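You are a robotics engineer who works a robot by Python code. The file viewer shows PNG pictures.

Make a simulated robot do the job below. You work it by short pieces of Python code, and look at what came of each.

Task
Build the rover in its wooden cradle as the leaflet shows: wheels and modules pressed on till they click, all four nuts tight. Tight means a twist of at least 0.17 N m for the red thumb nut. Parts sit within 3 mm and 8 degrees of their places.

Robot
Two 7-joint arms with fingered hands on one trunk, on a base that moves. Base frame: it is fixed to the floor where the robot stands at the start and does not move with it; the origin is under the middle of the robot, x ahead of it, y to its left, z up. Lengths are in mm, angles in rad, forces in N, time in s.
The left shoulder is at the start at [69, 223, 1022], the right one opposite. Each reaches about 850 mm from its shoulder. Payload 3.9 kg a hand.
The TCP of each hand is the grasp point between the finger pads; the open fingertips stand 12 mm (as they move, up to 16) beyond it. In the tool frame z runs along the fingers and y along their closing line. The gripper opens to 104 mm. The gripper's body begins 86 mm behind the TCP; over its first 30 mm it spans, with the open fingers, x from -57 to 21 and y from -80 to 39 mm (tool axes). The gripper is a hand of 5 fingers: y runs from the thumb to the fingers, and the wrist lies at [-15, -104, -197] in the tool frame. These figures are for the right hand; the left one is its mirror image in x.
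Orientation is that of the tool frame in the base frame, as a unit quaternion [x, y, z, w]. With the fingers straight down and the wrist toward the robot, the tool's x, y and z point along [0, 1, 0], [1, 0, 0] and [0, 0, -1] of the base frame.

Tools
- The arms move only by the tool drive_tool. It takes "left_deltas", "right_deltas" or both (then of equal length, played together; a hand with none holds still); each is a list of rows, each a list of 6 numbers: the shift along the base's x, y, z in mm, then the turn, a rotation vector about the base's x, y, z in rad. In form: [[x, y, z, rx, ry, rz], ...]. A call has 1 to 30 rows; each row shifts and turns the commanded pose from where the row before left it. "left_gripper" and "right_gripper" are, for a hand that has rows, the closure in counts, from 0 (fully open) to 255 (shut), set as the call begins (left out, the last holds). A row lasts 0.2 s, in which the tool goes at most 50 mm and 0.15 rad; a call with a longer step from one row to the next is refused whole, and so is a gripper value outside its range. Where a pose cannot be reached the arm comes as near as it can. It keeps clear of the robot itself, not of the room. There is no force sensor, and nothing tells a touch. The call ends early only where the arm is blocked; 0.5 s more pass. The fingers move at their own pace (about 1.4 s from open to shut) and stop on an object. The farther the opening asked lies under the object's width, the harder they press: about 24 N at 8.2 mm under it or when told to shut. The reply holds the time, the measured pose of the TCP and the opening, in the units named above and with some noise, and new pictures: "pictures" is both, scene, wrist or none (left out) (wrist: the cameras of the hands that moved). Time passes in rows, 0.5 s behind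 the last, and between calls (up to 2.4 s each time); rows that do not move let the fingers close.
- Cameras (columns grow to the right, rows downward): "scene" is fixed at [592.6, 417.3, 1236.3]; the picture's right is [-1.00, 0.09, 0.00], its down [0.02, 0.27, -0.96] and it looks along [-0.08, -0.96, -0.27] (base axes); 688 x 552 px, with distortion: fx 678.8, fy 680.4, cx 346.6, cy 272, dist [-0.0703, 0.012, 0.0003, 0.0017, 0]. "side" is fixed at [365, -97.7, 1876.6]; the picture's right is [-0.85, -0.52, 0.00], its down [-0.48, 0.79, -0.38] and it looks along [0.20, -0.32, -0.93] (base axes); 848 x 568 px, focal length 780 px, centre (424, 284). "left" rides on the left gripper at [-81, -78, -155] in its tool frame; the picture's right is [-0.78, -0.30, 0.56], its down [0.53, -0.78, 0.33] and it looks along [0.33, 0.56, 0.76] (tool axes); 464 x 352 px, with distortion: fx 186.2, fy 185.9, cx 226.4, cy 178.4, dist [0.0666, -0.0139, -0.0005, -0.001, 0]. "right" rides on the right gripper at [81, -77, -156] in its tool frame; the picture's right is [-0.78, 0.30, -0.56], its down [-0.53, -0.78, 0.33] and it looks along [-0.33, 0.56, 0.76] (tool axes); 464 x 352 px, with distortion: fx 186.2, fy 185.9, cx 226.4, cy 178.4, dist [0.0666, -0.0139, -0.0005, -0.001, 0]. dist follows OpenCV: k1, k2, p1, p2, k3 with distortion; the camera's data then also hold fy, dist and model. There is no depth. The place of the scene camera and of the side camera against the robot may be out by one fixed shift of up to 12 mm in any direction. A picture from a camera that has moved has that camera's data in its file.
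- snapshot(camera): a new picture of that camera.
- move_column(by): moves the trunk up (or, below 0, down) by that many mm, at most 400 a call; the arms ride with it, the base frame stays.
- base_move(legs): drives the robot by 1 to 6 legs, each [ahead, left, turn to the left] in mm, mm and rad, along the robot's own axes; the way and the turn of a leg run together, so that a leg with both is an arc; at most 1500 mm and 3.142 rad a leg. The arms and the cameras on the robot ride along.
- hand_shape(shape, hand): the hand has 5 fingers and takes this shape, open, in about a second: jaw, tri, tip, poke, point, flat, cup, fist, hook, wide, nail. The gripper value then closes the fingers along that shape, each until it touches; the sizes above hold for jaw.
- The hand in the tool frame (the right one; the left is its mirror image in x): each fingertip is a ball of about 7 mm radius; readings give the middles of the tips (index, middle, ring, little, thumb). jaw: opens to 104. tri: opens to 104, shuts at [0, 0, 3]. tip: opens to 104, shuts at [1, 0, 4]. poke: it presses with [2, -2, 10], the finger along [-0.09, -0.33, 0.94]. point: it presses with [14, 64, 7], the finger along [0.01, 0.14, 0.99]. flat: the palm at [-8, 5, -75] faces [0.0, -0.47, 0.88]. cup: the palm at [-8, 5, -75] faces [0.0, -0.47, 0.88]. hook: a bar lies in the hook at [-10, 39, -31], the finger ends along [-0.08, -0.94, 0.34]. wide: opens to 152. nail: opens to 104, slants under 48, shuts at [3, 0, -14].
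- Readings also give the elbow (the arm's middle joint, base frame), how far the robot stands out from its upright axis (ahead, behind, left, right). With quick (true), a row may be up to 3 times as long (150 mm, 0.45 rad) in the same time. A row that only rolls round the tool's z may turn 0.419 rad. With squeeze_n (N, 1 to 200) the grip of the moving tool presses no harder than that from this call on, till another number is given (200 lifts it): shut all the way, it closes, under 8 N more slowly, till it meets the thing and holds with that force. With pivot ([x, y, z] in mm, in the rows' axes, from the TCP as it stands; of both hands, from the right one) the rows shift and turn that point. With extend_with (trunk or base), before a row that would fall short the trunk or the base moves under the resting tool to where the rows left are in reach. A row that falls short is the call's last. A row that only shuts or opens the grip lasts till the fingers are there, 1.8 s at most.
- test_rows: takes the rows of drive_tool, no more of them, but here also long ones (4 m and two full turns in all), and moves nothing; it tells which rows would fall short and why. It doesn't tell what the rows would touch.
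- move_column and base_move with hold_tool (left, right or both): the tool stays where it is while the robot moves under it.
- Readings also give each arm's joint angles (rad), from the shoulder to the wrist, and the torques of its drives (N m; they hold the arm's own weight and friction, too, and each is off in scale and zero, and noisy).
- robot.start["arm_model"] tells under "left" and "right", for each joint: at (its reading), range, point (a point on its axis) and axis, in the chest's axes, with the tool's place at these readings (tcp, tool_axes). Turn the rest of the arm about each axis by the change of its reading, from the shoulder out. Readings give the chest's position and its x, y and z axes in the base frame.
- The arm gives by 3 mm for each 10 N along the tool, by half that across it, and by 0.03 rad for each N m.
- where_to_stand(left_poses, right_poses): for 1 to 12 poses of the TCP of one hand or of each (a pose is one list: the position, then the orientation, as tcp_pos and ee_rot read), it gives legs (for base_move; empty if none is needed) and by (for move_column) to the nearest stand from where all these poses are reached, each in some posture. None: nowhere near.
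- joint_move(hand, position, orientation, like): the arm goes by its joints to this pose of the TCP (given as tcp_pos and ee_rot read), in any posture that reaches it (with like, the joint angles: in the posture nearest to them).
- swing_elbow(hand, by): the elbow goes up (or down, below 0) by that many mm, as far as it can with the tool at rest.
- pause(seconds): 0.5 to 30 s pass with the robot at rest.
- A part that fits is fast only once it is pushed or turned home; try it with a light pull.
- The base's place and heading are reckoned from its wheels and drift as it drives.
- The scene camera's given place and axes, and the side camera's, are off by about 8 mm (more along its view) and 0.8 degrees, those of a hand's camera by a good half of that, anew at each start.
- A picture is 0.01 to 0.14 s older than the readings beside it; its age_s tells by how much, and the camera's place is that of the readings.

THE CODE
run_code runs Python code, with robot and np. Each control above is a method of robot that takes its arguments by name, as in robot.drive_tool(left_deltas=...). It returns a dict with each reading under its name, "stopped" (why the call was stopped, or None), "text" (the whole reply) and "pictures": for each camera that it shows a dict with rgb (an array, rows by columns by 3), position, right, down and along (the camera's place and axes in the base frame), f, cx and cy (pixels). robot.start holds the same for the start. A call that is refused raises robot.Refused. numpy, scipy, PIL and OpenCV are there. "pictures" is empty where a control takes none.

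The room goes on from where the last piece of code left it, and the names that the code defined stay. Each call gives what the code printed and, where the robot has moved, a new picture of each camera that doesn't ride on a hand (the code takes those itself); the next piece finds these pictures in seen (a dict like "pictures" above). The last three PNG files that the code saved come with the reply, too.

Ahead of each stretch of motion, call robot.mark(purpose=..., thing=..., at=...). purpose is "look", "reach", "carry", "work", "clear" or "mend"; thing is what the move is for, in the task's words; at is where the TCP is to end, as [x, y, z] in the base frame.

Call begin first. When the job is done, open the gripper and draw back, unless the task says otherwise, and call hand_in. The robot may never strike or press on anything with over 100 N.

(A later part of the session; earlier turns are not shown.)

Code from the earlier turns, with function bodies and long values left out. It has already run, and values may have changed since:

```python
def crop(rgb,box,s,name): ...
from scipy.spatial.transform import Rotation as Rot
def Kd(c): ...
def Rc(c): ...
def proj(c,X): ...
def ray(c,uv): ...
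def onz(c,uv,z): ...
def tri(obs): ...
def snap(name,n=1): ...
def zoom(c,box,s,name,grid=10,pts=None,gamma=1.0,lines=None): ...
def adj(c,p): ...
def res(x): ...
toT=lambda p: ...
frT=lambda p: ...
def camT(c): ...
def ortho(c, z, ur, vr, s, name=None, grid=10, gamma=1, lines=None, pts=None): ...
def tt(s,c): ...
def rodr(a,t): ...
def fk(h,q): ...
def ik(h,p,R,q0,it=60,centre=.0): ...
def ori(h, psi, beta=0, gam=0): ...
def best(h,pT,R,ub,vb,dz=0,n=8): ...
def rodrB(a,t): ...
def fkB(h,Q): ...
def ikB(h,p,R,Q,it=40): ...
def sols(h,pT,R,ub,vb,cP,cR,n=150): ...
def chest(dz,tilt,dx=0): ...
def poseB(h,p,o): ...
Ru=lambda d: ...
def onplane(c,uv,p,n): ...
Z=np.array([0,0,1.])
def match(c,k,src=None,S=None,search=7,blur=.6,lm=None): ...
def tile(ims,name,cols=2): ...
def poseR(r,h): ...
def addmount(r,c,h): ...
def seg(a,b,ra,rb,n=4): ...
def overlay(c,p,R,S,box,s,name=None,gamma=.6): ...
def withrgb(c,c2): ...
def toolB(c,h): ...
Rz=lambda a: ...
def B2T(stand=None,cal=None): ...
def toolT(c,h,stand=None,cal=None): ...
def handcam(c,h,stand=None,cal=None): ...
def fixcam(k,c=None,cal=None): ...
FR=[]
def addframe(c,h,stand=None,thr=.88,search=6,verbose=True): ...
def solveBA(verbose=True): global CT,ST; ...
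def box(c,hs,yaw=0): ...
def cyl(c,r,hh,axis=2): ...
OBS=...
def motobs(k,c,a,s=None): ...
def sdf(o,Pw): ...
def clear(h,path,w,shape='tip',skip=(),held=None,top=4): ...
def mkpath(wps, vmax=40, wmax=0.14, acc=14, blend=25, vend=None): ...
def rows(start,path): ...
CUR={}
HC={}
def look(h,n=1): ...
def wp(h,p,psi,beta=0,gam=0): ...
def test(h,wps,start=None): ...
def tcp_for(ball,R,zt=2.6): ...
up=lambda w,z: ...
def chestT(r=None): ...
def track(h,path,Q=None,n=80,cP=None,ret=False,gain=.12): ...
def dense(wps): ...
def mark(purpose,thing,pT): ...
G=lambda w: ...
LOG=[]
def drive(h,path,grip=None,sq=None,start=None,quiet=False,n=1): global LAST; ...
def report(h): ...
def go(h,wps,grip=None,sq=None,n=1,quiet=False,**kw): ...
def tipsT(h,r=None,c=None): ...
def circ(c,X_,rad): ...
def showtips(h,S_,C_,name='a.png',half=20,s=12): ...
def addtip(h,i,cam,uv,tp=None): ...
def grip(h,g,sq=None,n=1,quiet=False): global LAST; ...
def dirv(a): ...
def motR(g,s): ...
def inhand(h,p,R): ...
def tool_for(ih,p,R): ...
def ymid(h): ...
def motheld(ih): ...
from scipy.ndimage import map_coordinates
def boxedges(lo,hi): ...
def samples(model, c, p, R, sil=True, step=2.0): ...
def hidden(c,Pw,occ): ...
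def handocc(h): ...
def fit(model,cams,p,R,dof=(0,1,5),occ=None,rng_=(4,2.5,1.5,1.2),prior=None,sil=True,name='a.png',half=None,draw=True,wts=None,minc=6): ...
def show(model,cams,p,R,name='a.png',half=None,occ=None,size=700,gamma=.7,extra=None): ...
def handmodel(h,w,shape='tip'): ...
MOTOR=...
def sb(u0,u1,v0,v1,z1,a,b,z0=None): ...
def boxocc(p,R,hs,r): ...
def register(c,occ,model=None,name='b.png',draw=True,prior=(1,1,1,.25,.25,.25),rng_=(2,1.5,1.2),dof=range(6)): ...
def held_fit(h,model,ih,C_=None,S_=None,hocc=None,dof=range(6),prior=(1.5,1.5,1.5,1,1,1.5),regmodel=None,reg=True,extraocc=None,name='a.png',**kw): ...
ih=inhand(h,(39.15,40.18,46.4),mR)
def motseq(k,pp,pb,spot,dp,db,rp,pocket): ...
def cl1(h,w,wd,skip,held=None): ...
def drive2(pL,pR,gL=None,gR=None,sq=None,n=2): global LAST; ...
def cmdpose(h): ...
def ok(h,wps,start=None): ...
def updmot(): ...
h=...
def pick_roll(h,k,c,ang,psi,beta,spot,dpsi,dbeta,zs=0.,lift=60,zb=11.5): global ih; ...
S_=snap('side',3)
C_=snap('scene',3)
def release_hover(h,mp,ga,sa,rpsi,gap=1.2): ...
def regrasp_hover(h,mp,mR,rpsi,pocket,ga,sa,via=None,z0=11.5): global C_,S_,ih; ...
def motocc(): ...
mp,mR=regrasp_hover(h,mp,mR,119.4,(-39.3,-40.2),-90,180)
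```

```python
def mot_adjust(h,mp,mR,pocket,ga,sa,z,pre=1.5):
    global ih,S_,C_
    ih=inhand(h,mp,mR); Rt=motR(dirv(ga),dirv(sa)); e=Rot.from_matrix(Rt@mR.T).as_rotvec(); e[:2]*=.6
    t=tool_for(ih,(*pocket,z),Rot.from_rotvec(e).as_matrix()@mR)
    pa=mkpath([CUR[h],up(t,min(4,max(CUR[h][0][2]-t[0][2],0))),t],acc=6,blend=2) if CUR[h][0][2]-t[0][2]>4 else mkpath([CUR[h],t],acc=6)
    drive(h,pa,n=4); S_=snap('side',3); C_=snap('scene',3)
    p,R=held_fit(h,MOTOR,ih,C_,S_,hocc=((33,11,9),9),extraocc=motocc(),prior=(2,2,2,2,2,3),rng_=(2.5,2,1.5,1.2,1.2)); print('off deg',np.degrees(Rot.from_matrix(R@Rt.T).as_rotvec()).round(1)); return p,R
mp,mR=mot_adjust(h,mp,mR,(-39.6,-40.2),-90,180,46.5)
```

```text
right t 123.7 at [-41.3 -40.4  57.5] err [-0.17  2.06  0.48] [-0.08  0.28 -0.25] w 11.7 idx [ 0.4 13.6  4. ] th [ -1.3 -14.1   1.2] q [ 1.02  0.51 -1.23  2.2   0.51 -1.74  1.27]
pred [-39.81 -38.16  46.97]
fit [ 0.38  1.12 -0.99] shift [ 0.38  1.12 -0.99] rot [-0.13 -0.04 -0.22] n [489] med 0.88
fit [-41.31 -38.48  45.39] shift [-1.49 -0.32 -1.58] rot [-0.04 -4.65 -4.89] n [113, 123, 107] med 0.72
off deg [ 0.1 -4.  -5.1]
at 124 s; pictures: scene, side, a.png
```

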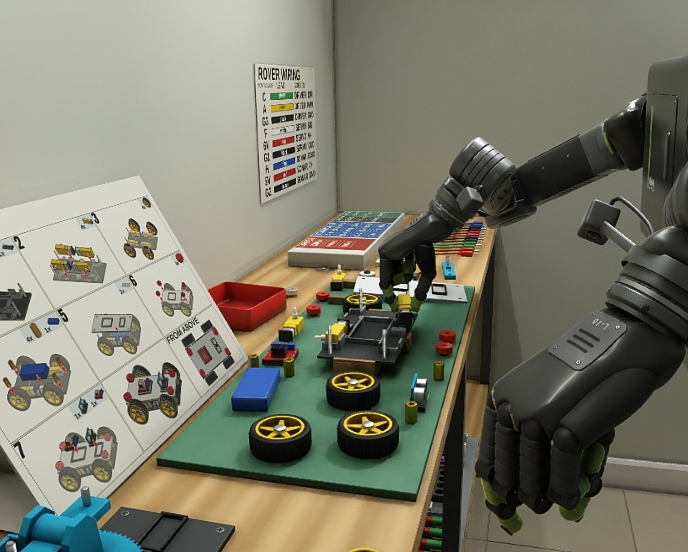

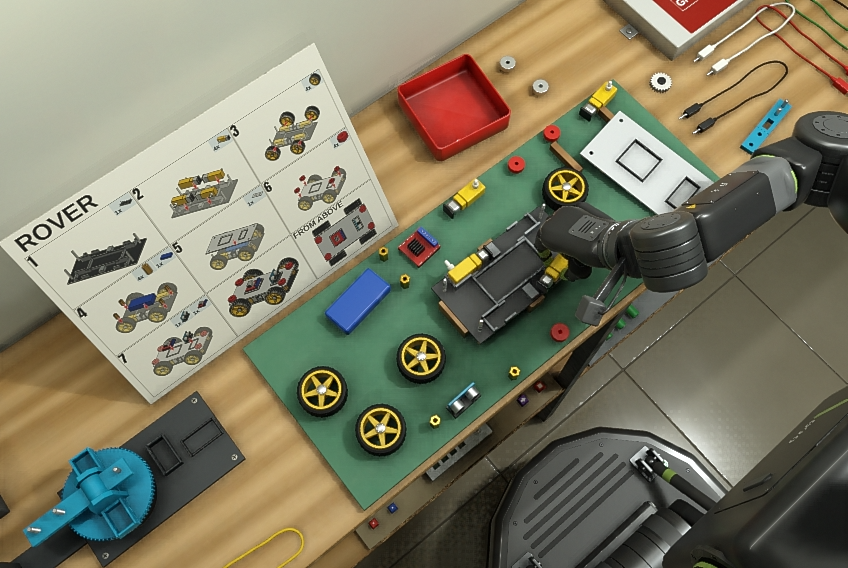

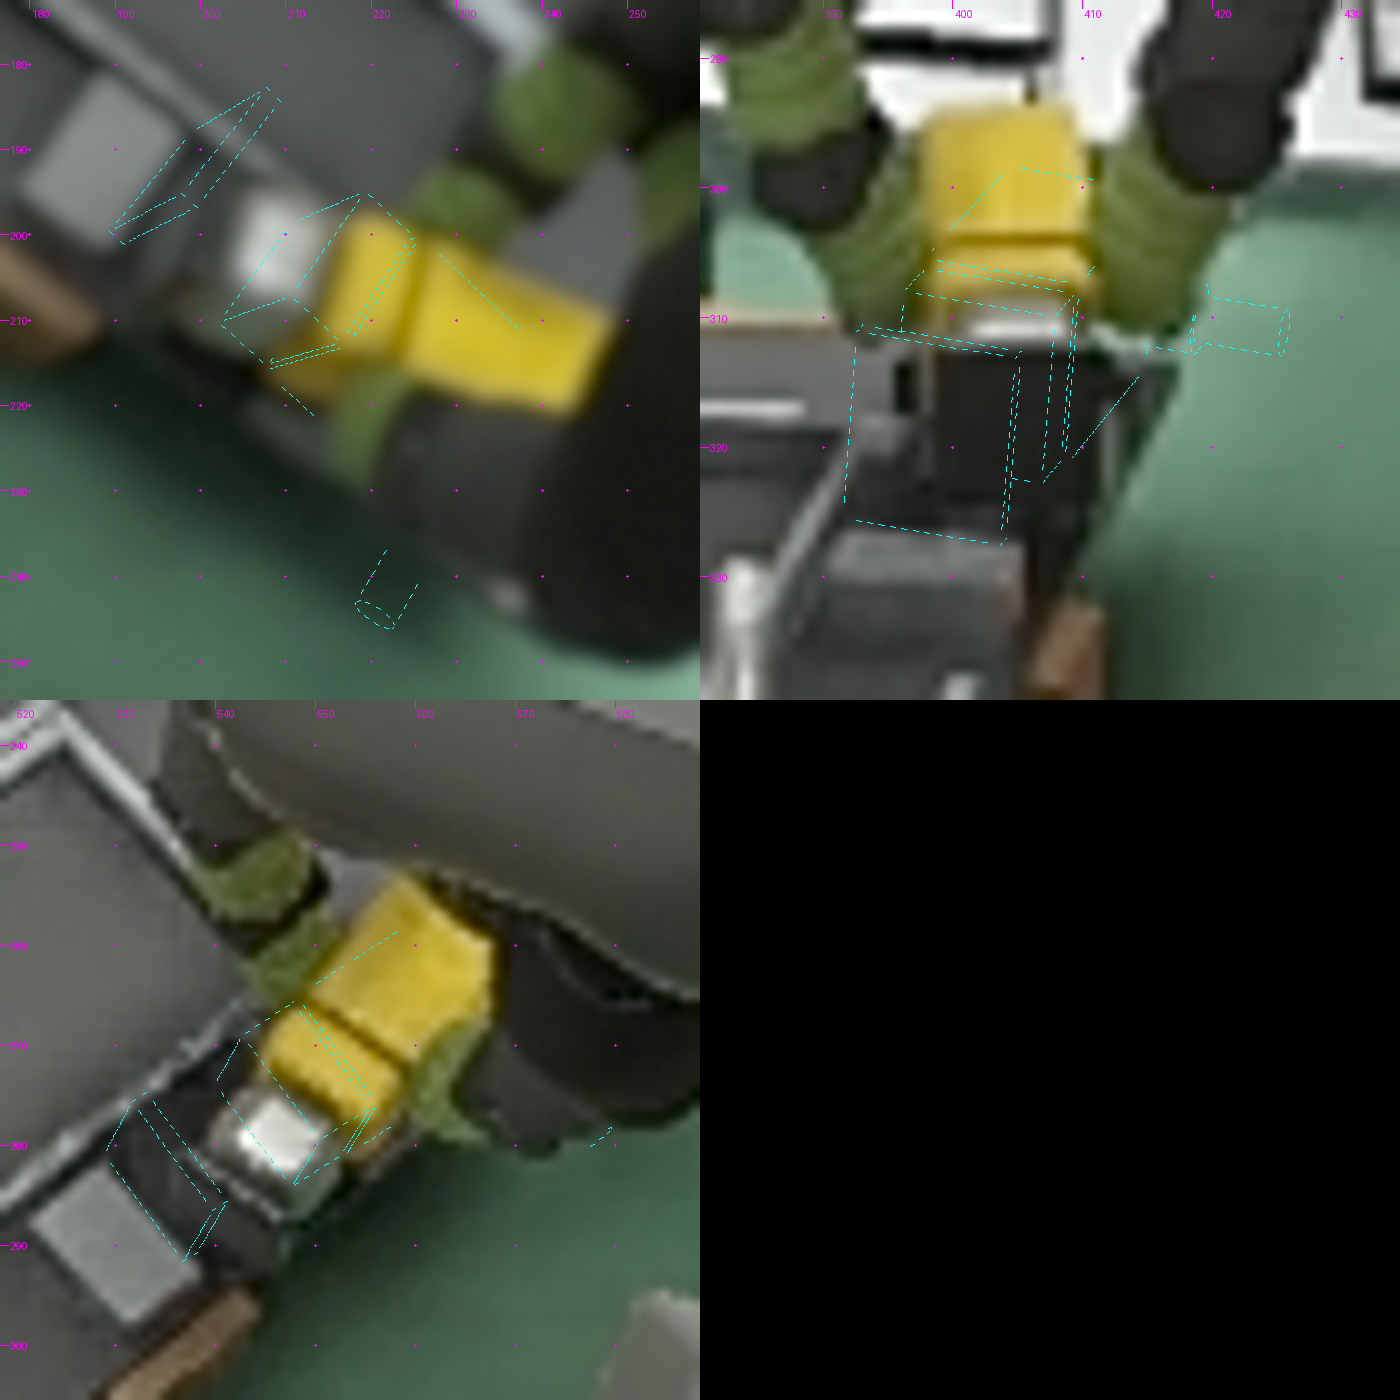

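```python
import io,contextlib
def score(model,cams,p,R,occ):
    s=0
    for c in cams:
        pts,tan=samples(model,c,p,R,False); Pw=p+pts@R.T; k=~hidden(c,Pw,occ)
        if not k.any(): continue
        uv=proj(c,Pw[k]); t=proj(c,Pw[k]+.1*tan[k]@R.T)-uv; t/=np.linalg.norm(t,axis=1)[:,None]+1e-9; n=np.c_[-t[:,1],t[:,0]]; im=c['rgb'].astype(float)
        f=lambda Q:np.stack([map_coordinates(im[:,:,j],[Q[:,1],Q[:,0]],order=1,mode='nearest') for j in range(3)],1)
        s+=np.minimum(np.linalg.norm(f(uv+.8*n)-f(uv-.8*n),axis=1),50).mean()
    return s
def multifit(model,cams,starts,occ,name='a.png',**kw):
    out=[]
    for p,R in starts:
        with contextlib.redirect_stdout(io.StringIO()): p,R=fit(model,cams,p,R,occ=occ,draw=False,**kw)
        out.append((score(model,cams,p,R,occ),p,R))
    out.sort(key=lambda x:-x[0]); print([round(o[0],1) for o in out]); show(model,cams,out[0][1],out[0][2],name,occ=occ); return out[0][1:]
cams=[handcam(HC[h],h),fixcam('C',C_),fixcam('S',S_)]; Rt=motR(dirv(-90),dirv(180))
mp,mR=multifit(MOTOR,cams,[(np.array([-42,-40,48.]),Rot.from_euler('xz',[a,b],degrees=True).as_matrix()@Rt) for a in (-8,-14) for b in (8,12,16)],handocc(h),dof=range(6),sil=False,prior=(3,3,3,5,5,5),rng_=(3,2,1.5,1.2))
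print(mp,np.degrees(Rot.from_matrix(mR@Rt.T).as_rotvec()))
for x in LOG[-6:]: print(x[3]['time_s'],x[3]['right_fingertips'])
```

```text
[np.float64(96.5), np.float64(96.2), np.float64(95.0), np.float64(94.3), np.float64(94.3), np.float64(94.3)]
[-41.2  -41.76  49.24] [-7.27  0.85 11.43]
103.6 [[-0.2, 46.9, 4.5], [-8.5, -3.7, -47.3], [-25.2, -7.4, -55.2], [-37.0, -8.0, -62.3], [0.2, -47.8, 2.9]]
110.6 [[0.9, 39.5, 3.5], [-8.7, -2.3, -58.8], [-24.9, -4.9, -65.2], [-36.7, -5.5, -71.6], [0.4, -36.3, 3.5]]
114.8 [[-0.3, 45.1, 3.4], [-8.9, -4.0, -47.3], [-24.7, -7.0, -54.7], [-35.6, -8.4, -61.9], [-0.9, -46.2, 3.5]]
116.1 [[0.4, 19.9, 3.8], [-9.5, -4.2, -48.1], [-25.3, -6.7, -55.9], [-35.6, -8.4, -61.9], [0.0, -22.8, 2.9]]
122.3 [[0.4, 13.6, 4.0], [-7.0, -2.2, -58.7], [-24.9, -4.9, -64.4], [-36.7, -4.6, -69.9], [2.7, -13.6, 3.0]]
123.7 [[0.4, 13.6, 4.0], [-7.0, -2.2, -58.7], [-24.9, -4.9, -64.4], [-36.7, -4.6, -69.9], [-1.3, -14.1, 1.2]]
at 124 s; pictures: a.png
```

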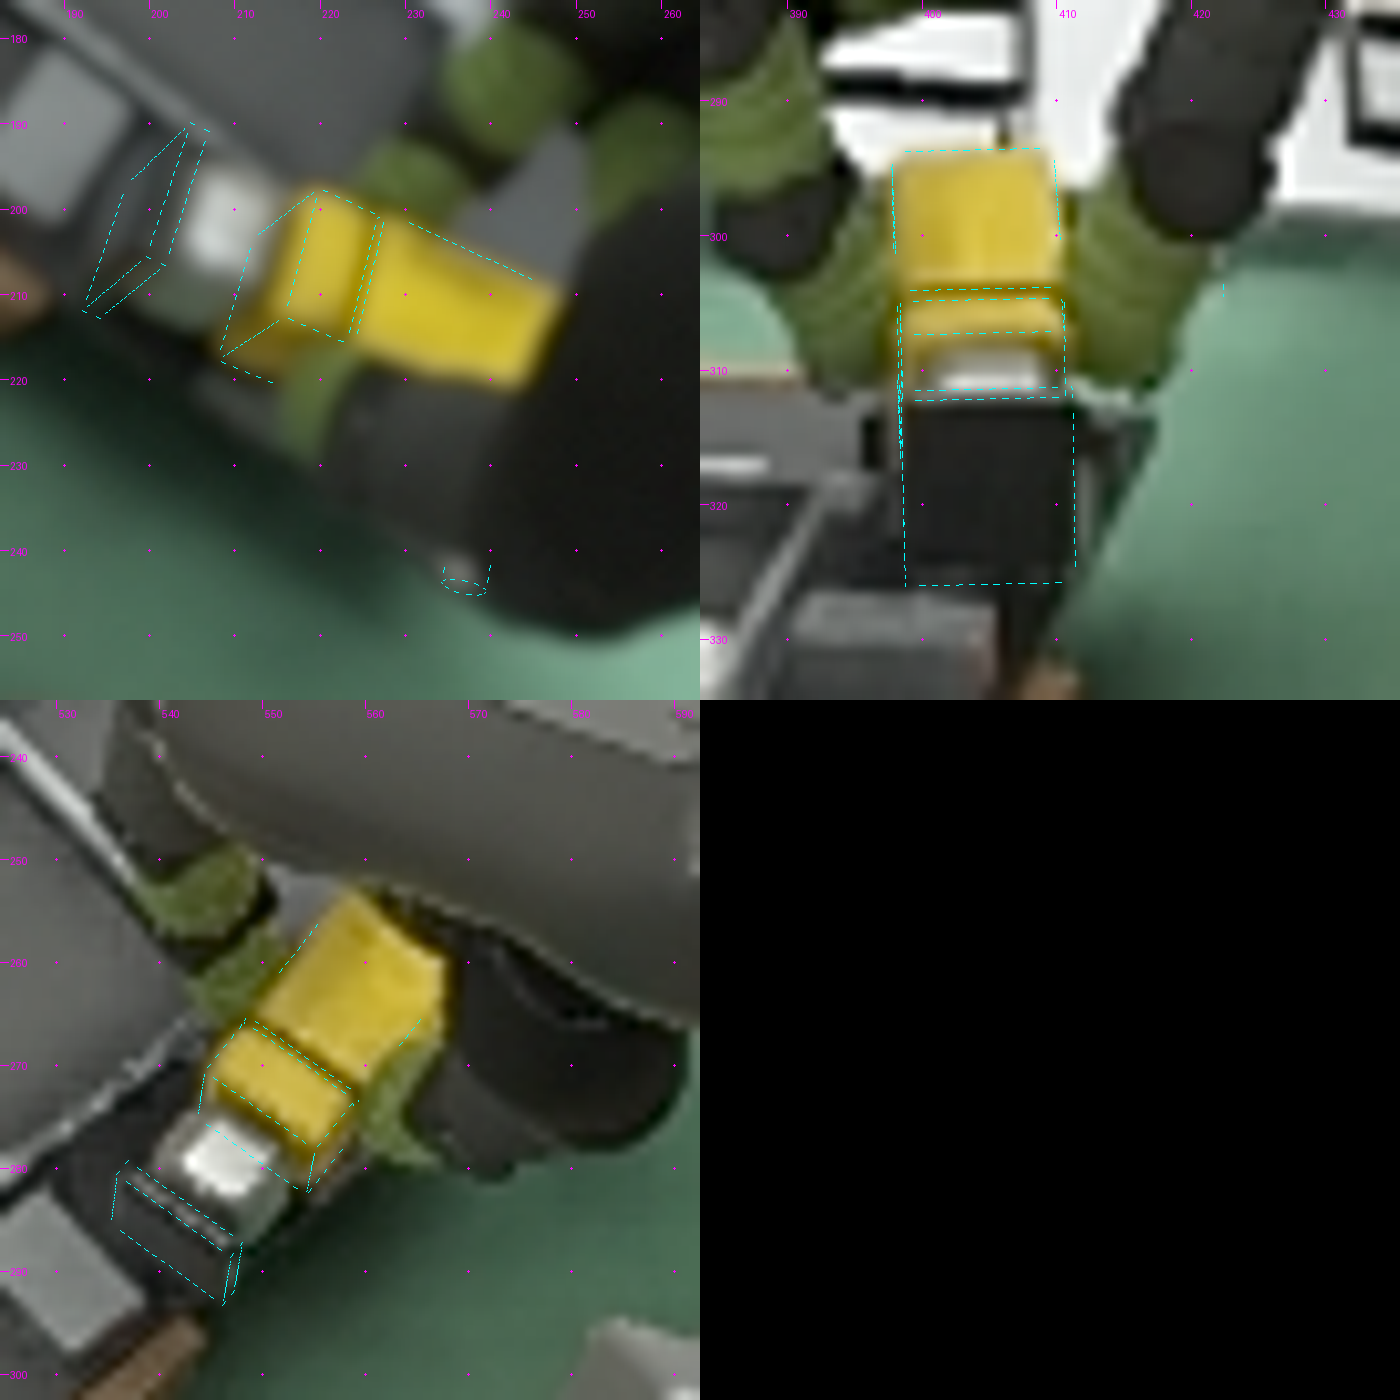

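```python
mark('mend','motor',CUR[h][0]+[0,0,5])
ih=inhand(h,mp,mR)
Rn=Rot.from_euler('xz',[5,-8],degrees=True).as_matrix()@mR
t=tool_for(ih,(-39.8,-40.2,53.0),Rn)
r=drive(h,[up(CUR[h],3),t,t,t],grip=255,sq=7,n=4); S_=snap('side',3); C_=snap('scene',3)
def held_multi(h,model,ih,yaws=(-6,-2,2,6),**kw):
    p=CUR[h][0]+CUR[h][1]@ih[0]; R=CUR[h][1]@ih[1]
    hc=handcam(HC[h],h)
    return multifit(model,[hc,fixcam('C',C_),fixcam('S',S_)],[(p,Rz(np.radians(a))@R) for a in yaws],handocc(h),dof=range(6),sil=False,prior=(3,3,3,4,4,5),rng_=(3,2,1.5,1.2),**kw)
mp,mR=held_multi(h,MOTOR,ih); print(mp,np.degrees(Rot.from_matrix(mR@Rt.T).as_rotvec()))
```

```text
Traceback (most recent call last):
  File "code51", line 6, in <module>
    r=drive(h,[up(CUR[h],3),t,t,t],grip=255,sq=7,n=4); S_=snap('side',3); C_=snap('scene',3)
  File "code23", line 13, in drive
    r=robot.drive_tool(**kw); LAST=r
Refused: row 2 steps farther than a row can; nothing moved
at 124 s; pictures: scene, side
```

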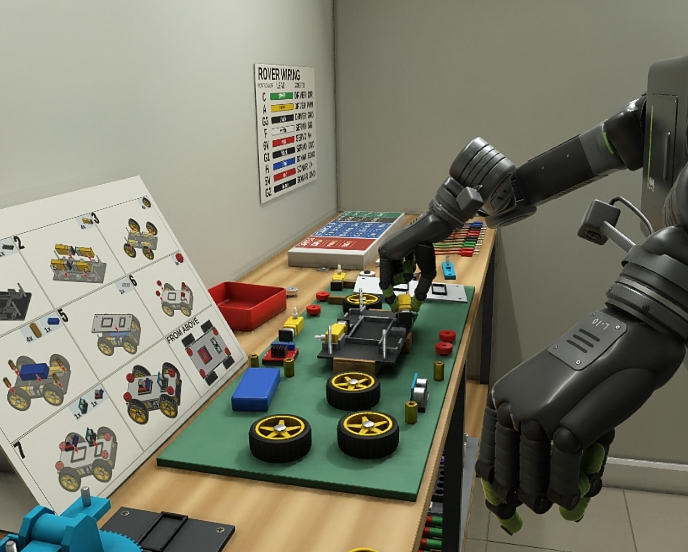

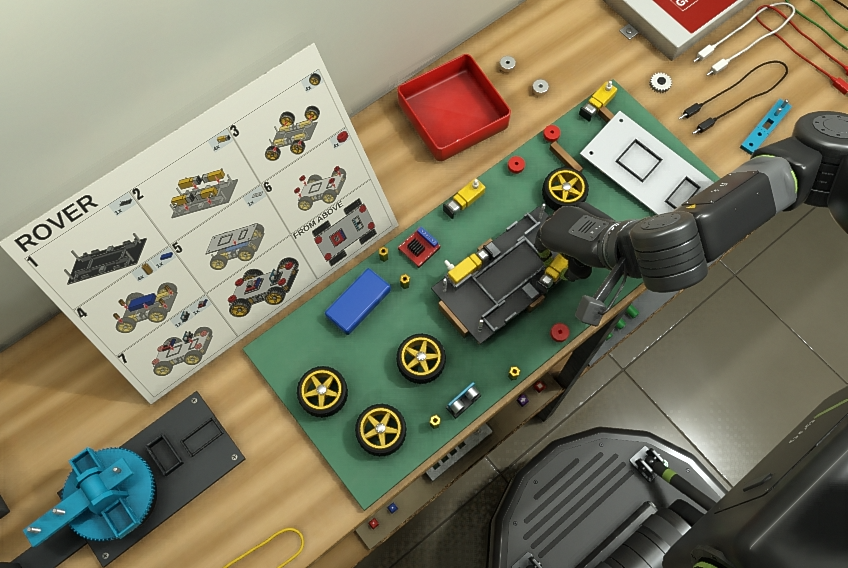

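```python
r=drive(h,[up(CUR[h],3)]+mkpath([up(CUR[h],3),t],wmax=.08)+[t],grip=255,sq=7,n=4); S_=snap('side',3); C_=snap('scene',3)
def held_multi(h,model,ih,yaws=(-6,-2,2,6),**kw):
    p=CUR[h][0]+CUR[h][1]@ih[0]; R=CUR[h][1]@ih[1]
    hc=handcam(HC[h],h)
    return multifit(model,[hc,fixcam('C',C_),fixcam('S',S_)],[(p,Rz(np.radians(a))@R) for a in yaws],handocc(h),dof=range(6),sil=False,prior=(3,3,3,4,4,5),rng_=(3,2,1.5,1.2),**kw)
mp,mR=held_multi(h,MOTOR,ih); print(mp,np.degrees(Rot.from_matrix(mR@Rt.T).as_rotvec()))
```

```text
right t 125.3 at [-40.5 -40.6  58.9] err [-0.65 -1.06 -2.5 ] [-0.04 -0.04  0.06] w 13.0 idx [ 0.8 12.6  3.6] th [  1.9 -14.6   2.9] q [ 0.99  0.5  -1.21  2.21  0.48 -1.77  1.41]
[np.float64(87.8), np.float64(87.7), np.float64(87.7), np.float64(70.1)]
[-39.97 -40.04  50.2 ] [ 2.47  0.47 -3.01]
at 125 s; pictures: scene, side, a.png
```

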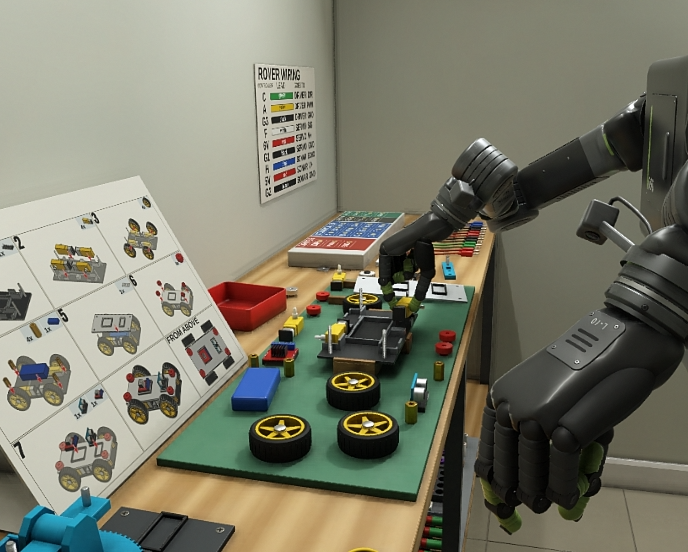

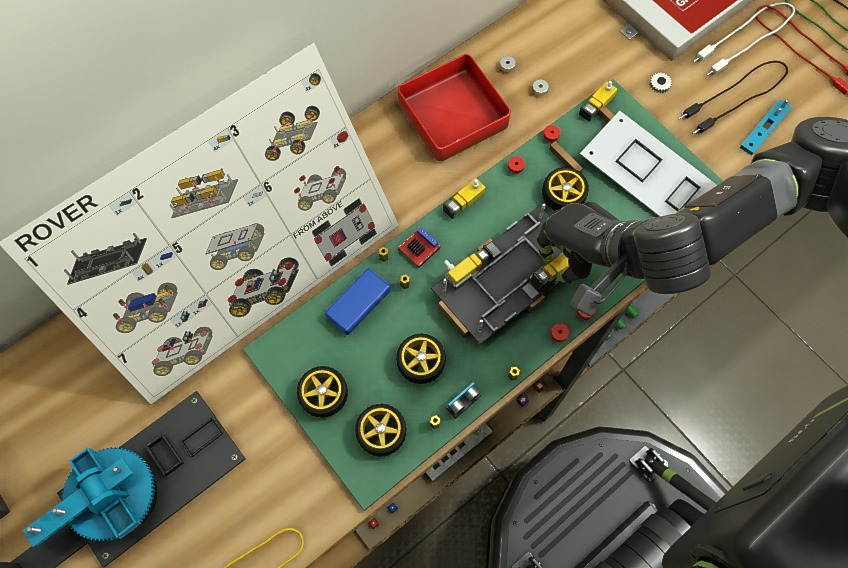

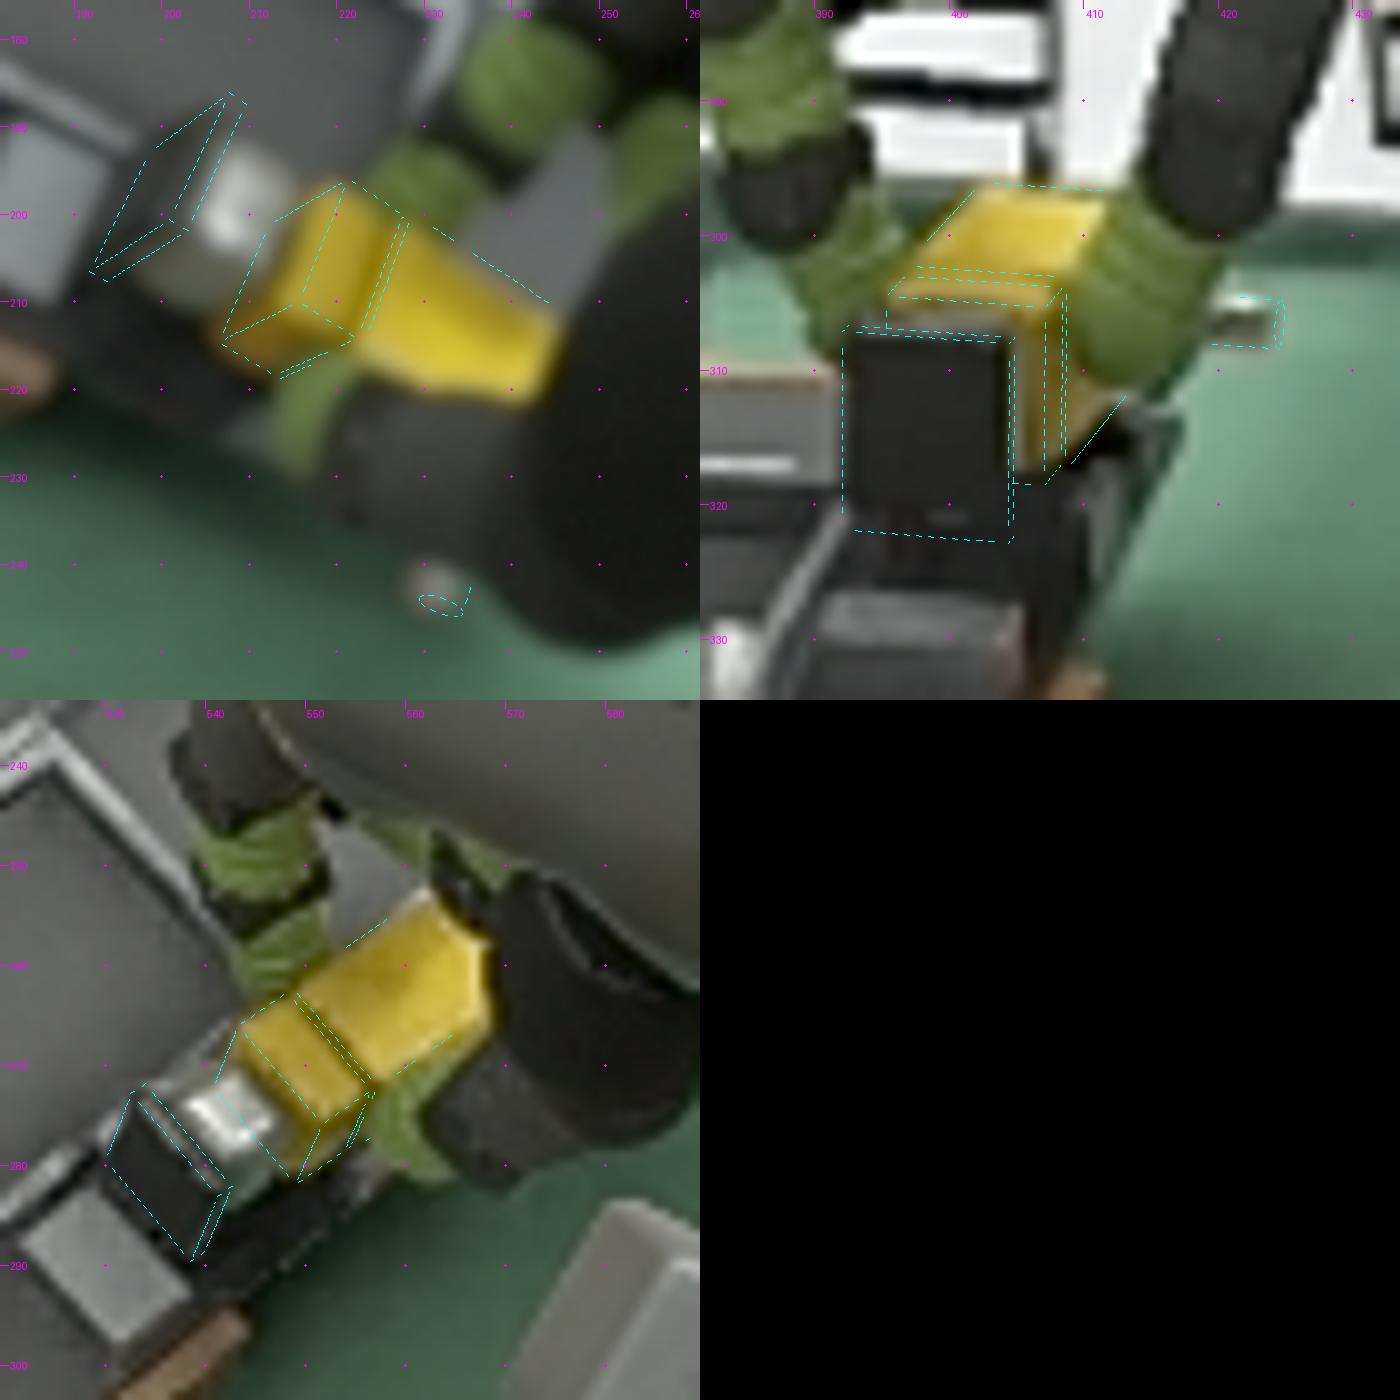

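```python
for i in range(2):
    LAST=robot.pause(seconds=0.7); look(h,3); S_=snap('side',2); C_=snap('scene',2); report(h)
    ih=inhand(h,mp,mR); mp,mR=held_multi(h,MOTOR,ih,yaws=(-3,0,3)); print(mp,np.degrees(Rot.from_matrix(mR@Rt.T).as_rotvec()))
```

```text
right t 126.0 at [-40.5 -40.5  58.9] err [-0.64 -0.94 -2.49] [-0.06 -0.03  0.12] w 13.0 idx [ 0.8 12.6  3.6] th [  1.9 -14.6   2.9] q [ 1.    0.5  -1.21  2.21  0.48 -1.77  1.41]
[np.float64(87.8), np.float64(87.8), np.float64(87.6)]
[-39.61 -39.77  49.89] [ 3.07  0.59 -1.88]
right t 126.7 at [-40.4 -40.5  59. ] err [-0.62 -0.93 -2.39] [-0.05 -0.04  0.12] w 13.0 idx [ 0.8 12.6  3.6] th [  1.9 -14.6   2.9] q [ 1.    0.5  -1.21  2.21  0.48 -1.77  1.41]
[np.float64(88.8), np.float64(88.3), np.float64(88.3)]
[-39.6  -39.63  49.7 ] [ 3.4   1.16 -1.81]
at 127 s; pictures: scene, side, a.png
```

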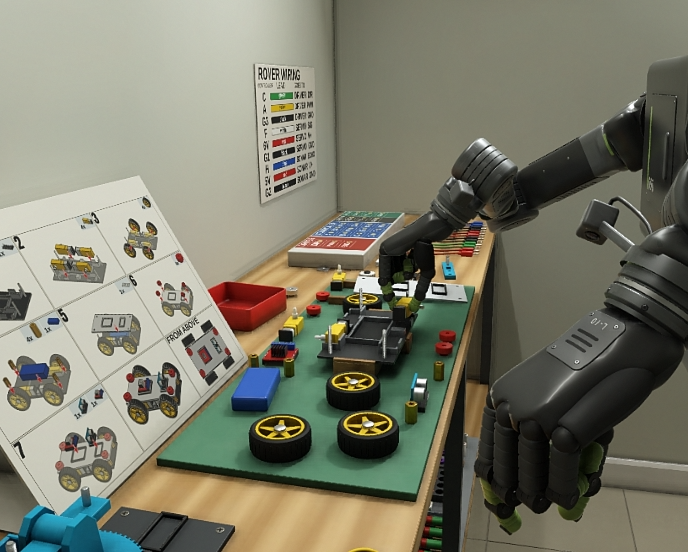

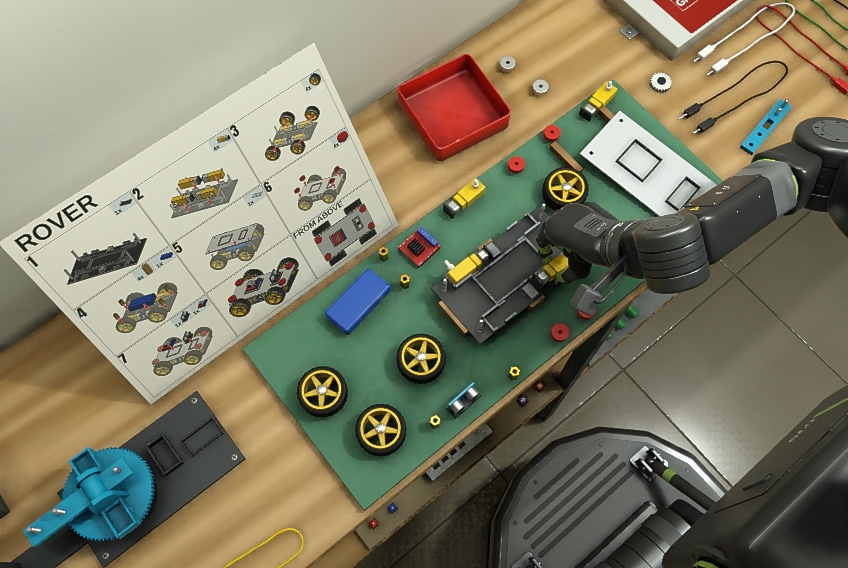

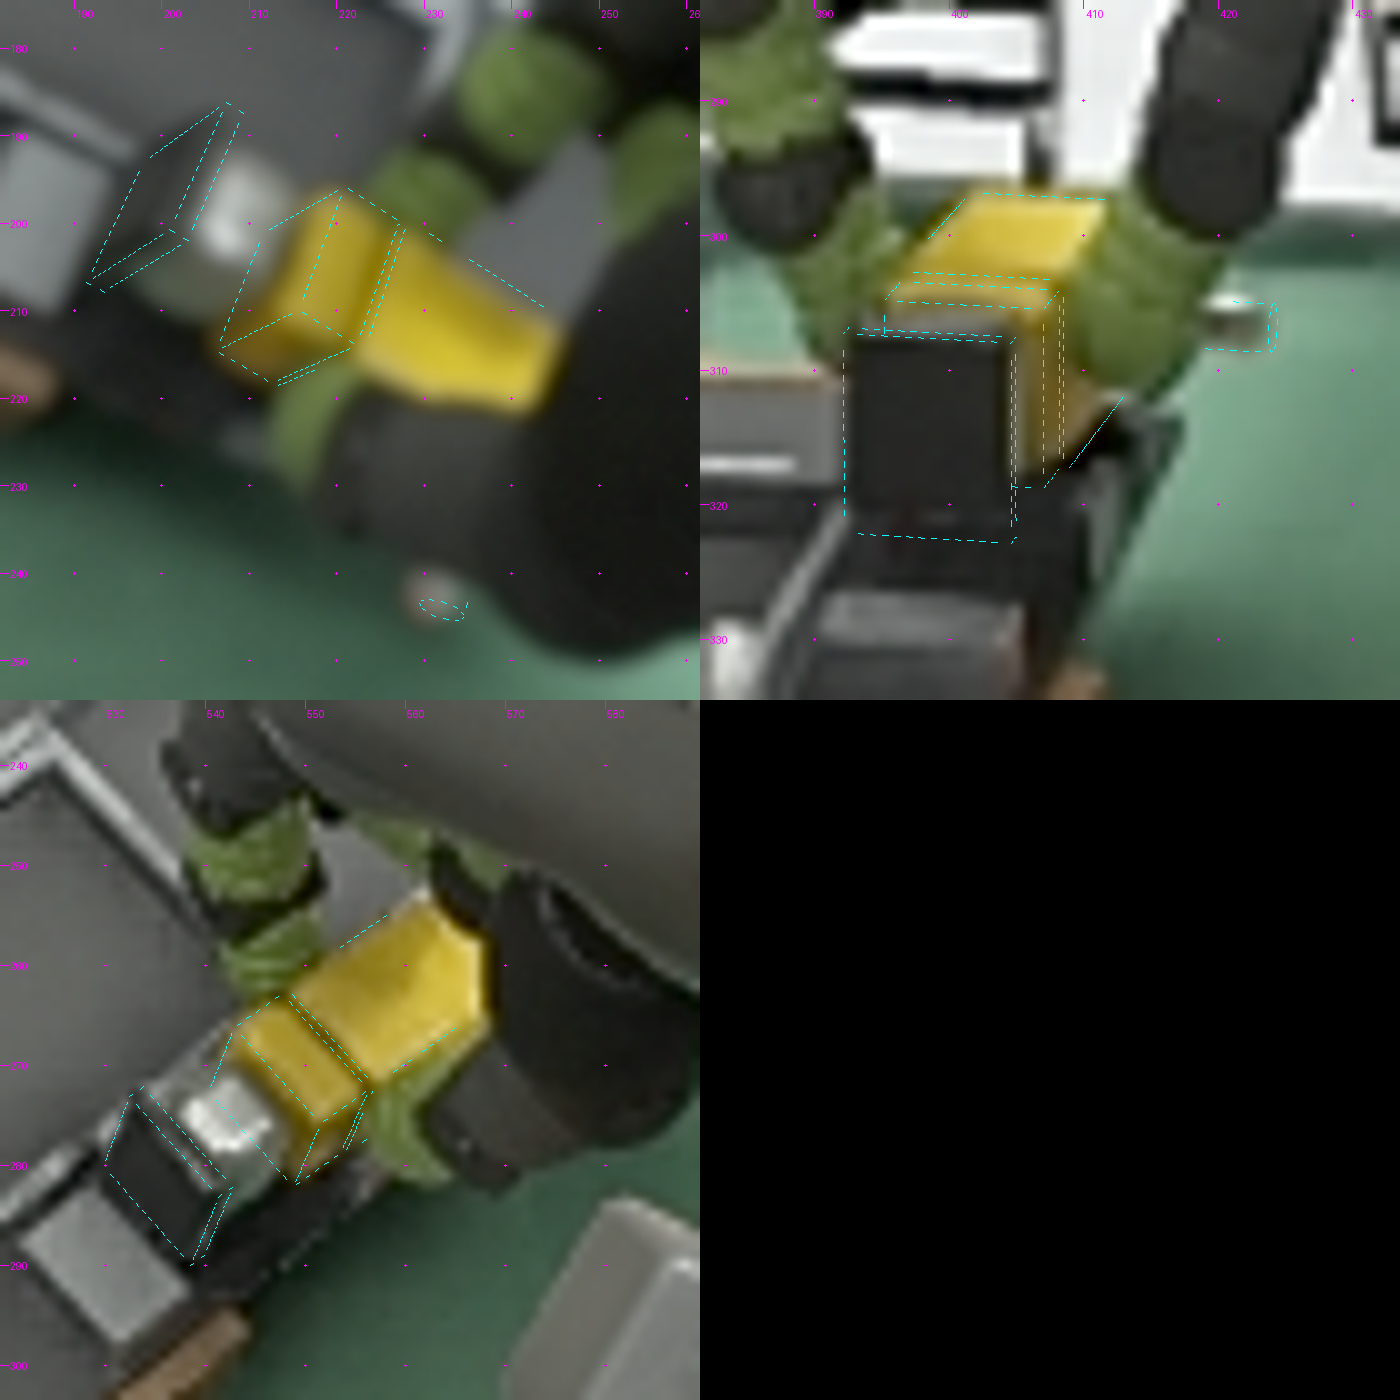

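```python
mark('carry','motor',CUR[h][0]+[0,0,-14])
mp=np.array([-39.7,-39.75,49.85]); mR=Rot.from_rotvec(np.radians([3,.6,-2.1])).as_matrix()@Rt; ih=inhand(h,mp,mR)
t=tool_for(ih,(-39.5,-40.2,46.3),Rot.from_rotvec(np.radians([.7,.6,-.3])).as_matrix()@Rt)
r=drive(h,[(CUR[h][0]*.5+t[0]*.5,t[1]),t],n=4); S_=snap('side',3); C_=snap('scene',3)
mp,mR=held_multi(h,MOTOR,ih,yaws=(-3,0,3)); print(mp,np.degrees(Rot.from_matrix(mR@Rt.T).as_rotvec()))
```

```text
right t 127.6 at [-39.6 -41.6  55.1] err [ 0.59 -1.06 -0.32] [ 0.2  -0.07 -0.3 ] w 13.0 idx [ 0.8 12.6  3.6] th [  1.9 -14.6   2.9] q [ 1.    0.5  -1.23  2.2   0.47 -1.77  1.38]
[np.float64(94.5), np.float64(94.3), np.float64(94.2)]
[-38.96 -41.27  46.05] [ 1.23 -1.22 -0.1 ]
at 128 s; pictures: scene, side, a.png
```

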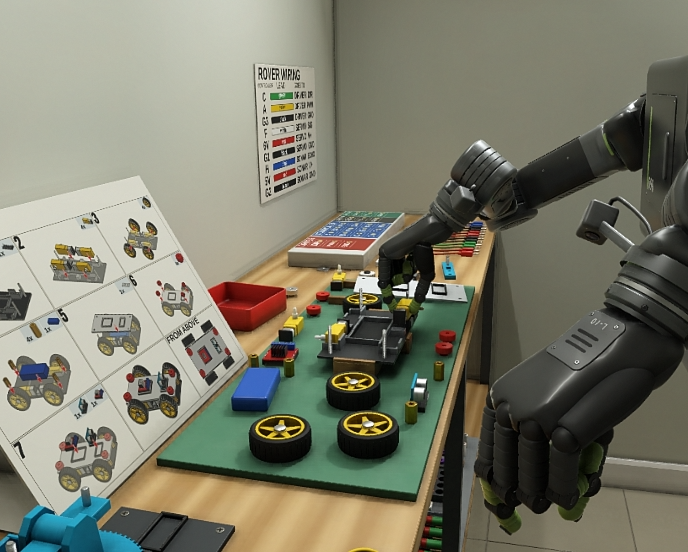

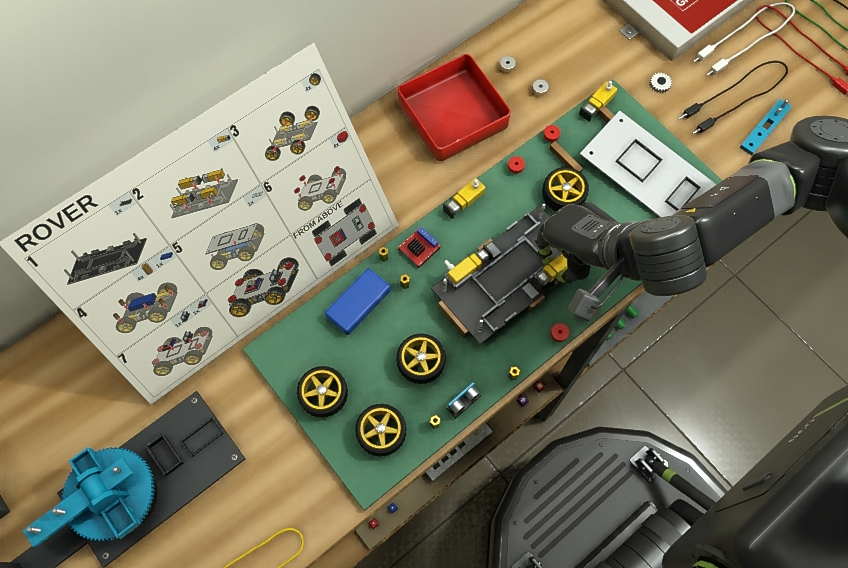

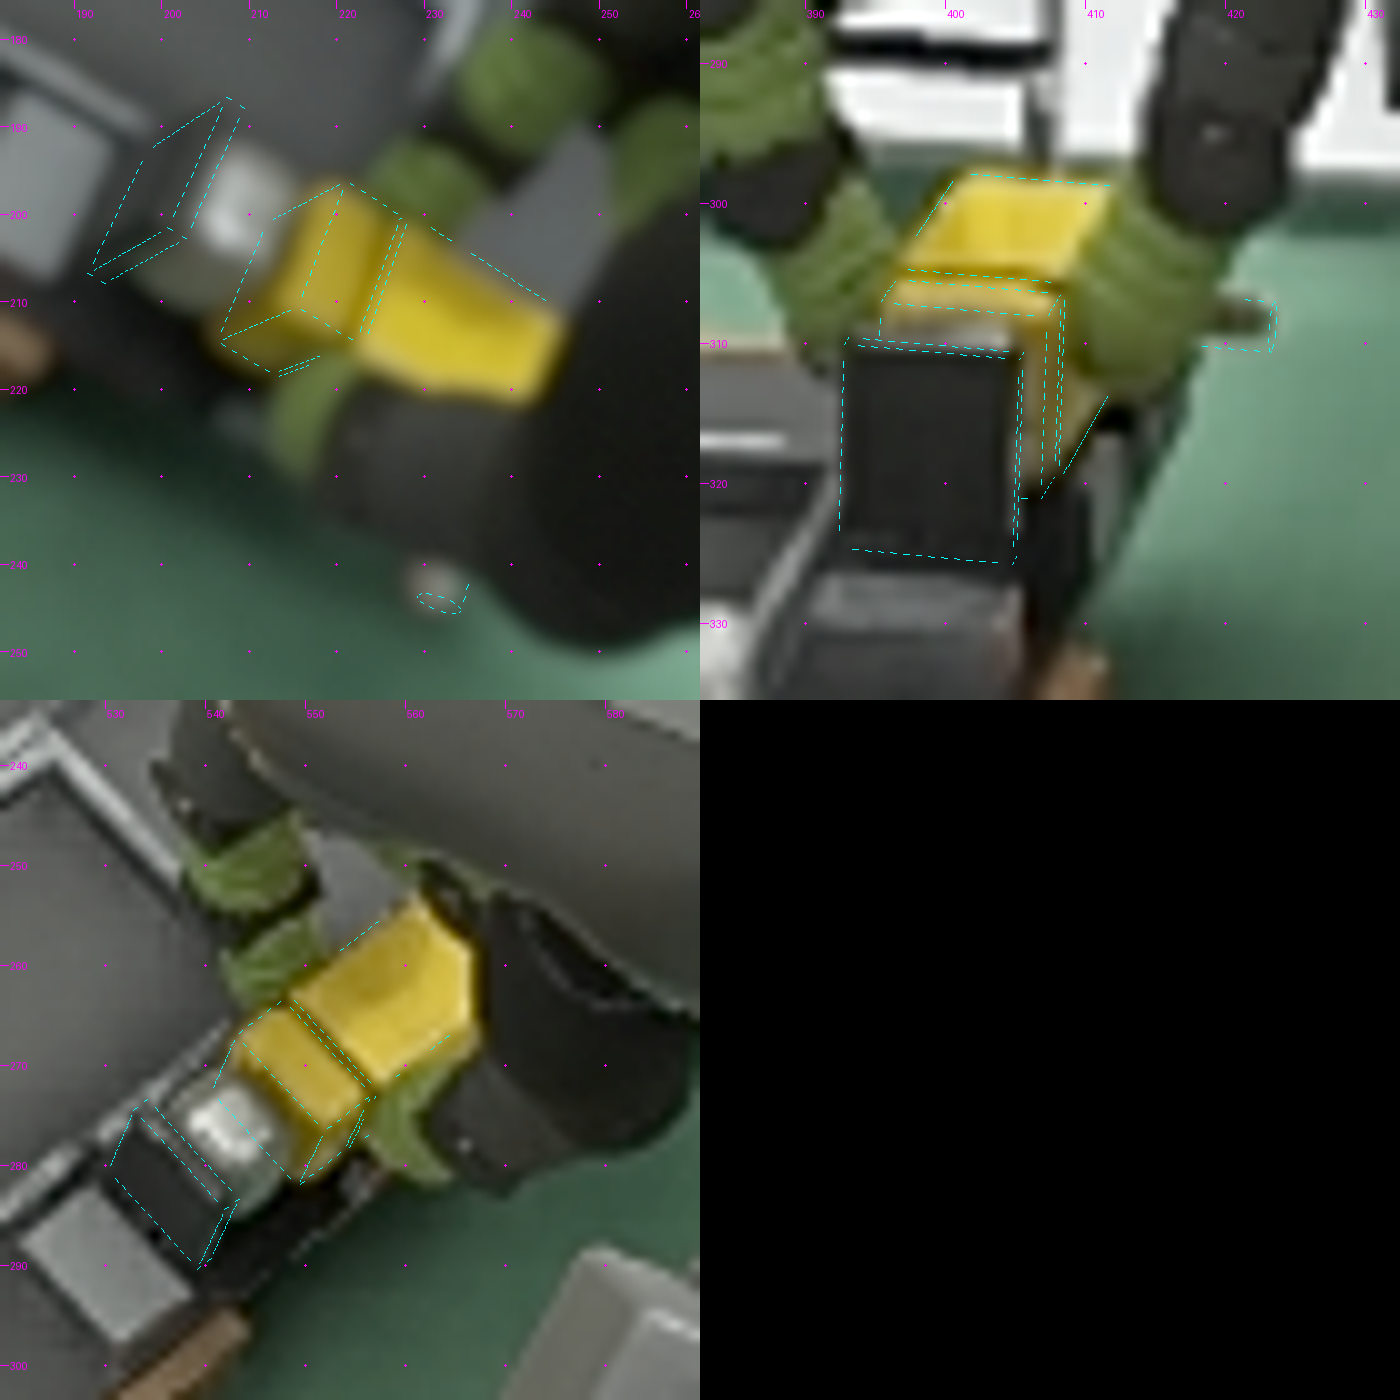

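```python
ih=inhand(h,mp,mR); P0_=CUR[h]
pa=[(P0_[0]+[-.2,1.1,-d],P0_[1]) for d in (.5,3,6,8.5,10.8)]
r=drive(h,pa,n=4); S_=snap('side',3); C_=snap('scene',3)
mp,mR=held_multi(h,MOTOR,ih,yaws=(-3,0,3)); print(mp,np.degrees(Rot.from_matrix(mR@Rt.T).as_rotvec()))
```

```text
right t 128.8 at [-39.  -38.   48.7] err [0.8  2.52 4.3 ] [ 0.21 -0.19  0.05] w 13.2 idx [ 0.8 12.6  3.6] th [  1.9 -14.6   2.9] q [ 0.99  0.5  -1.24  2.19  0.45 -1.75  1.38]
[np.float64(95.7), np.float64(95.6), np.float64(95.2)]
[-39.31 -37.18  40.01] [ 6.85 -0.32  0.78]
at 129 s; pictures: scene, side, a.png
```

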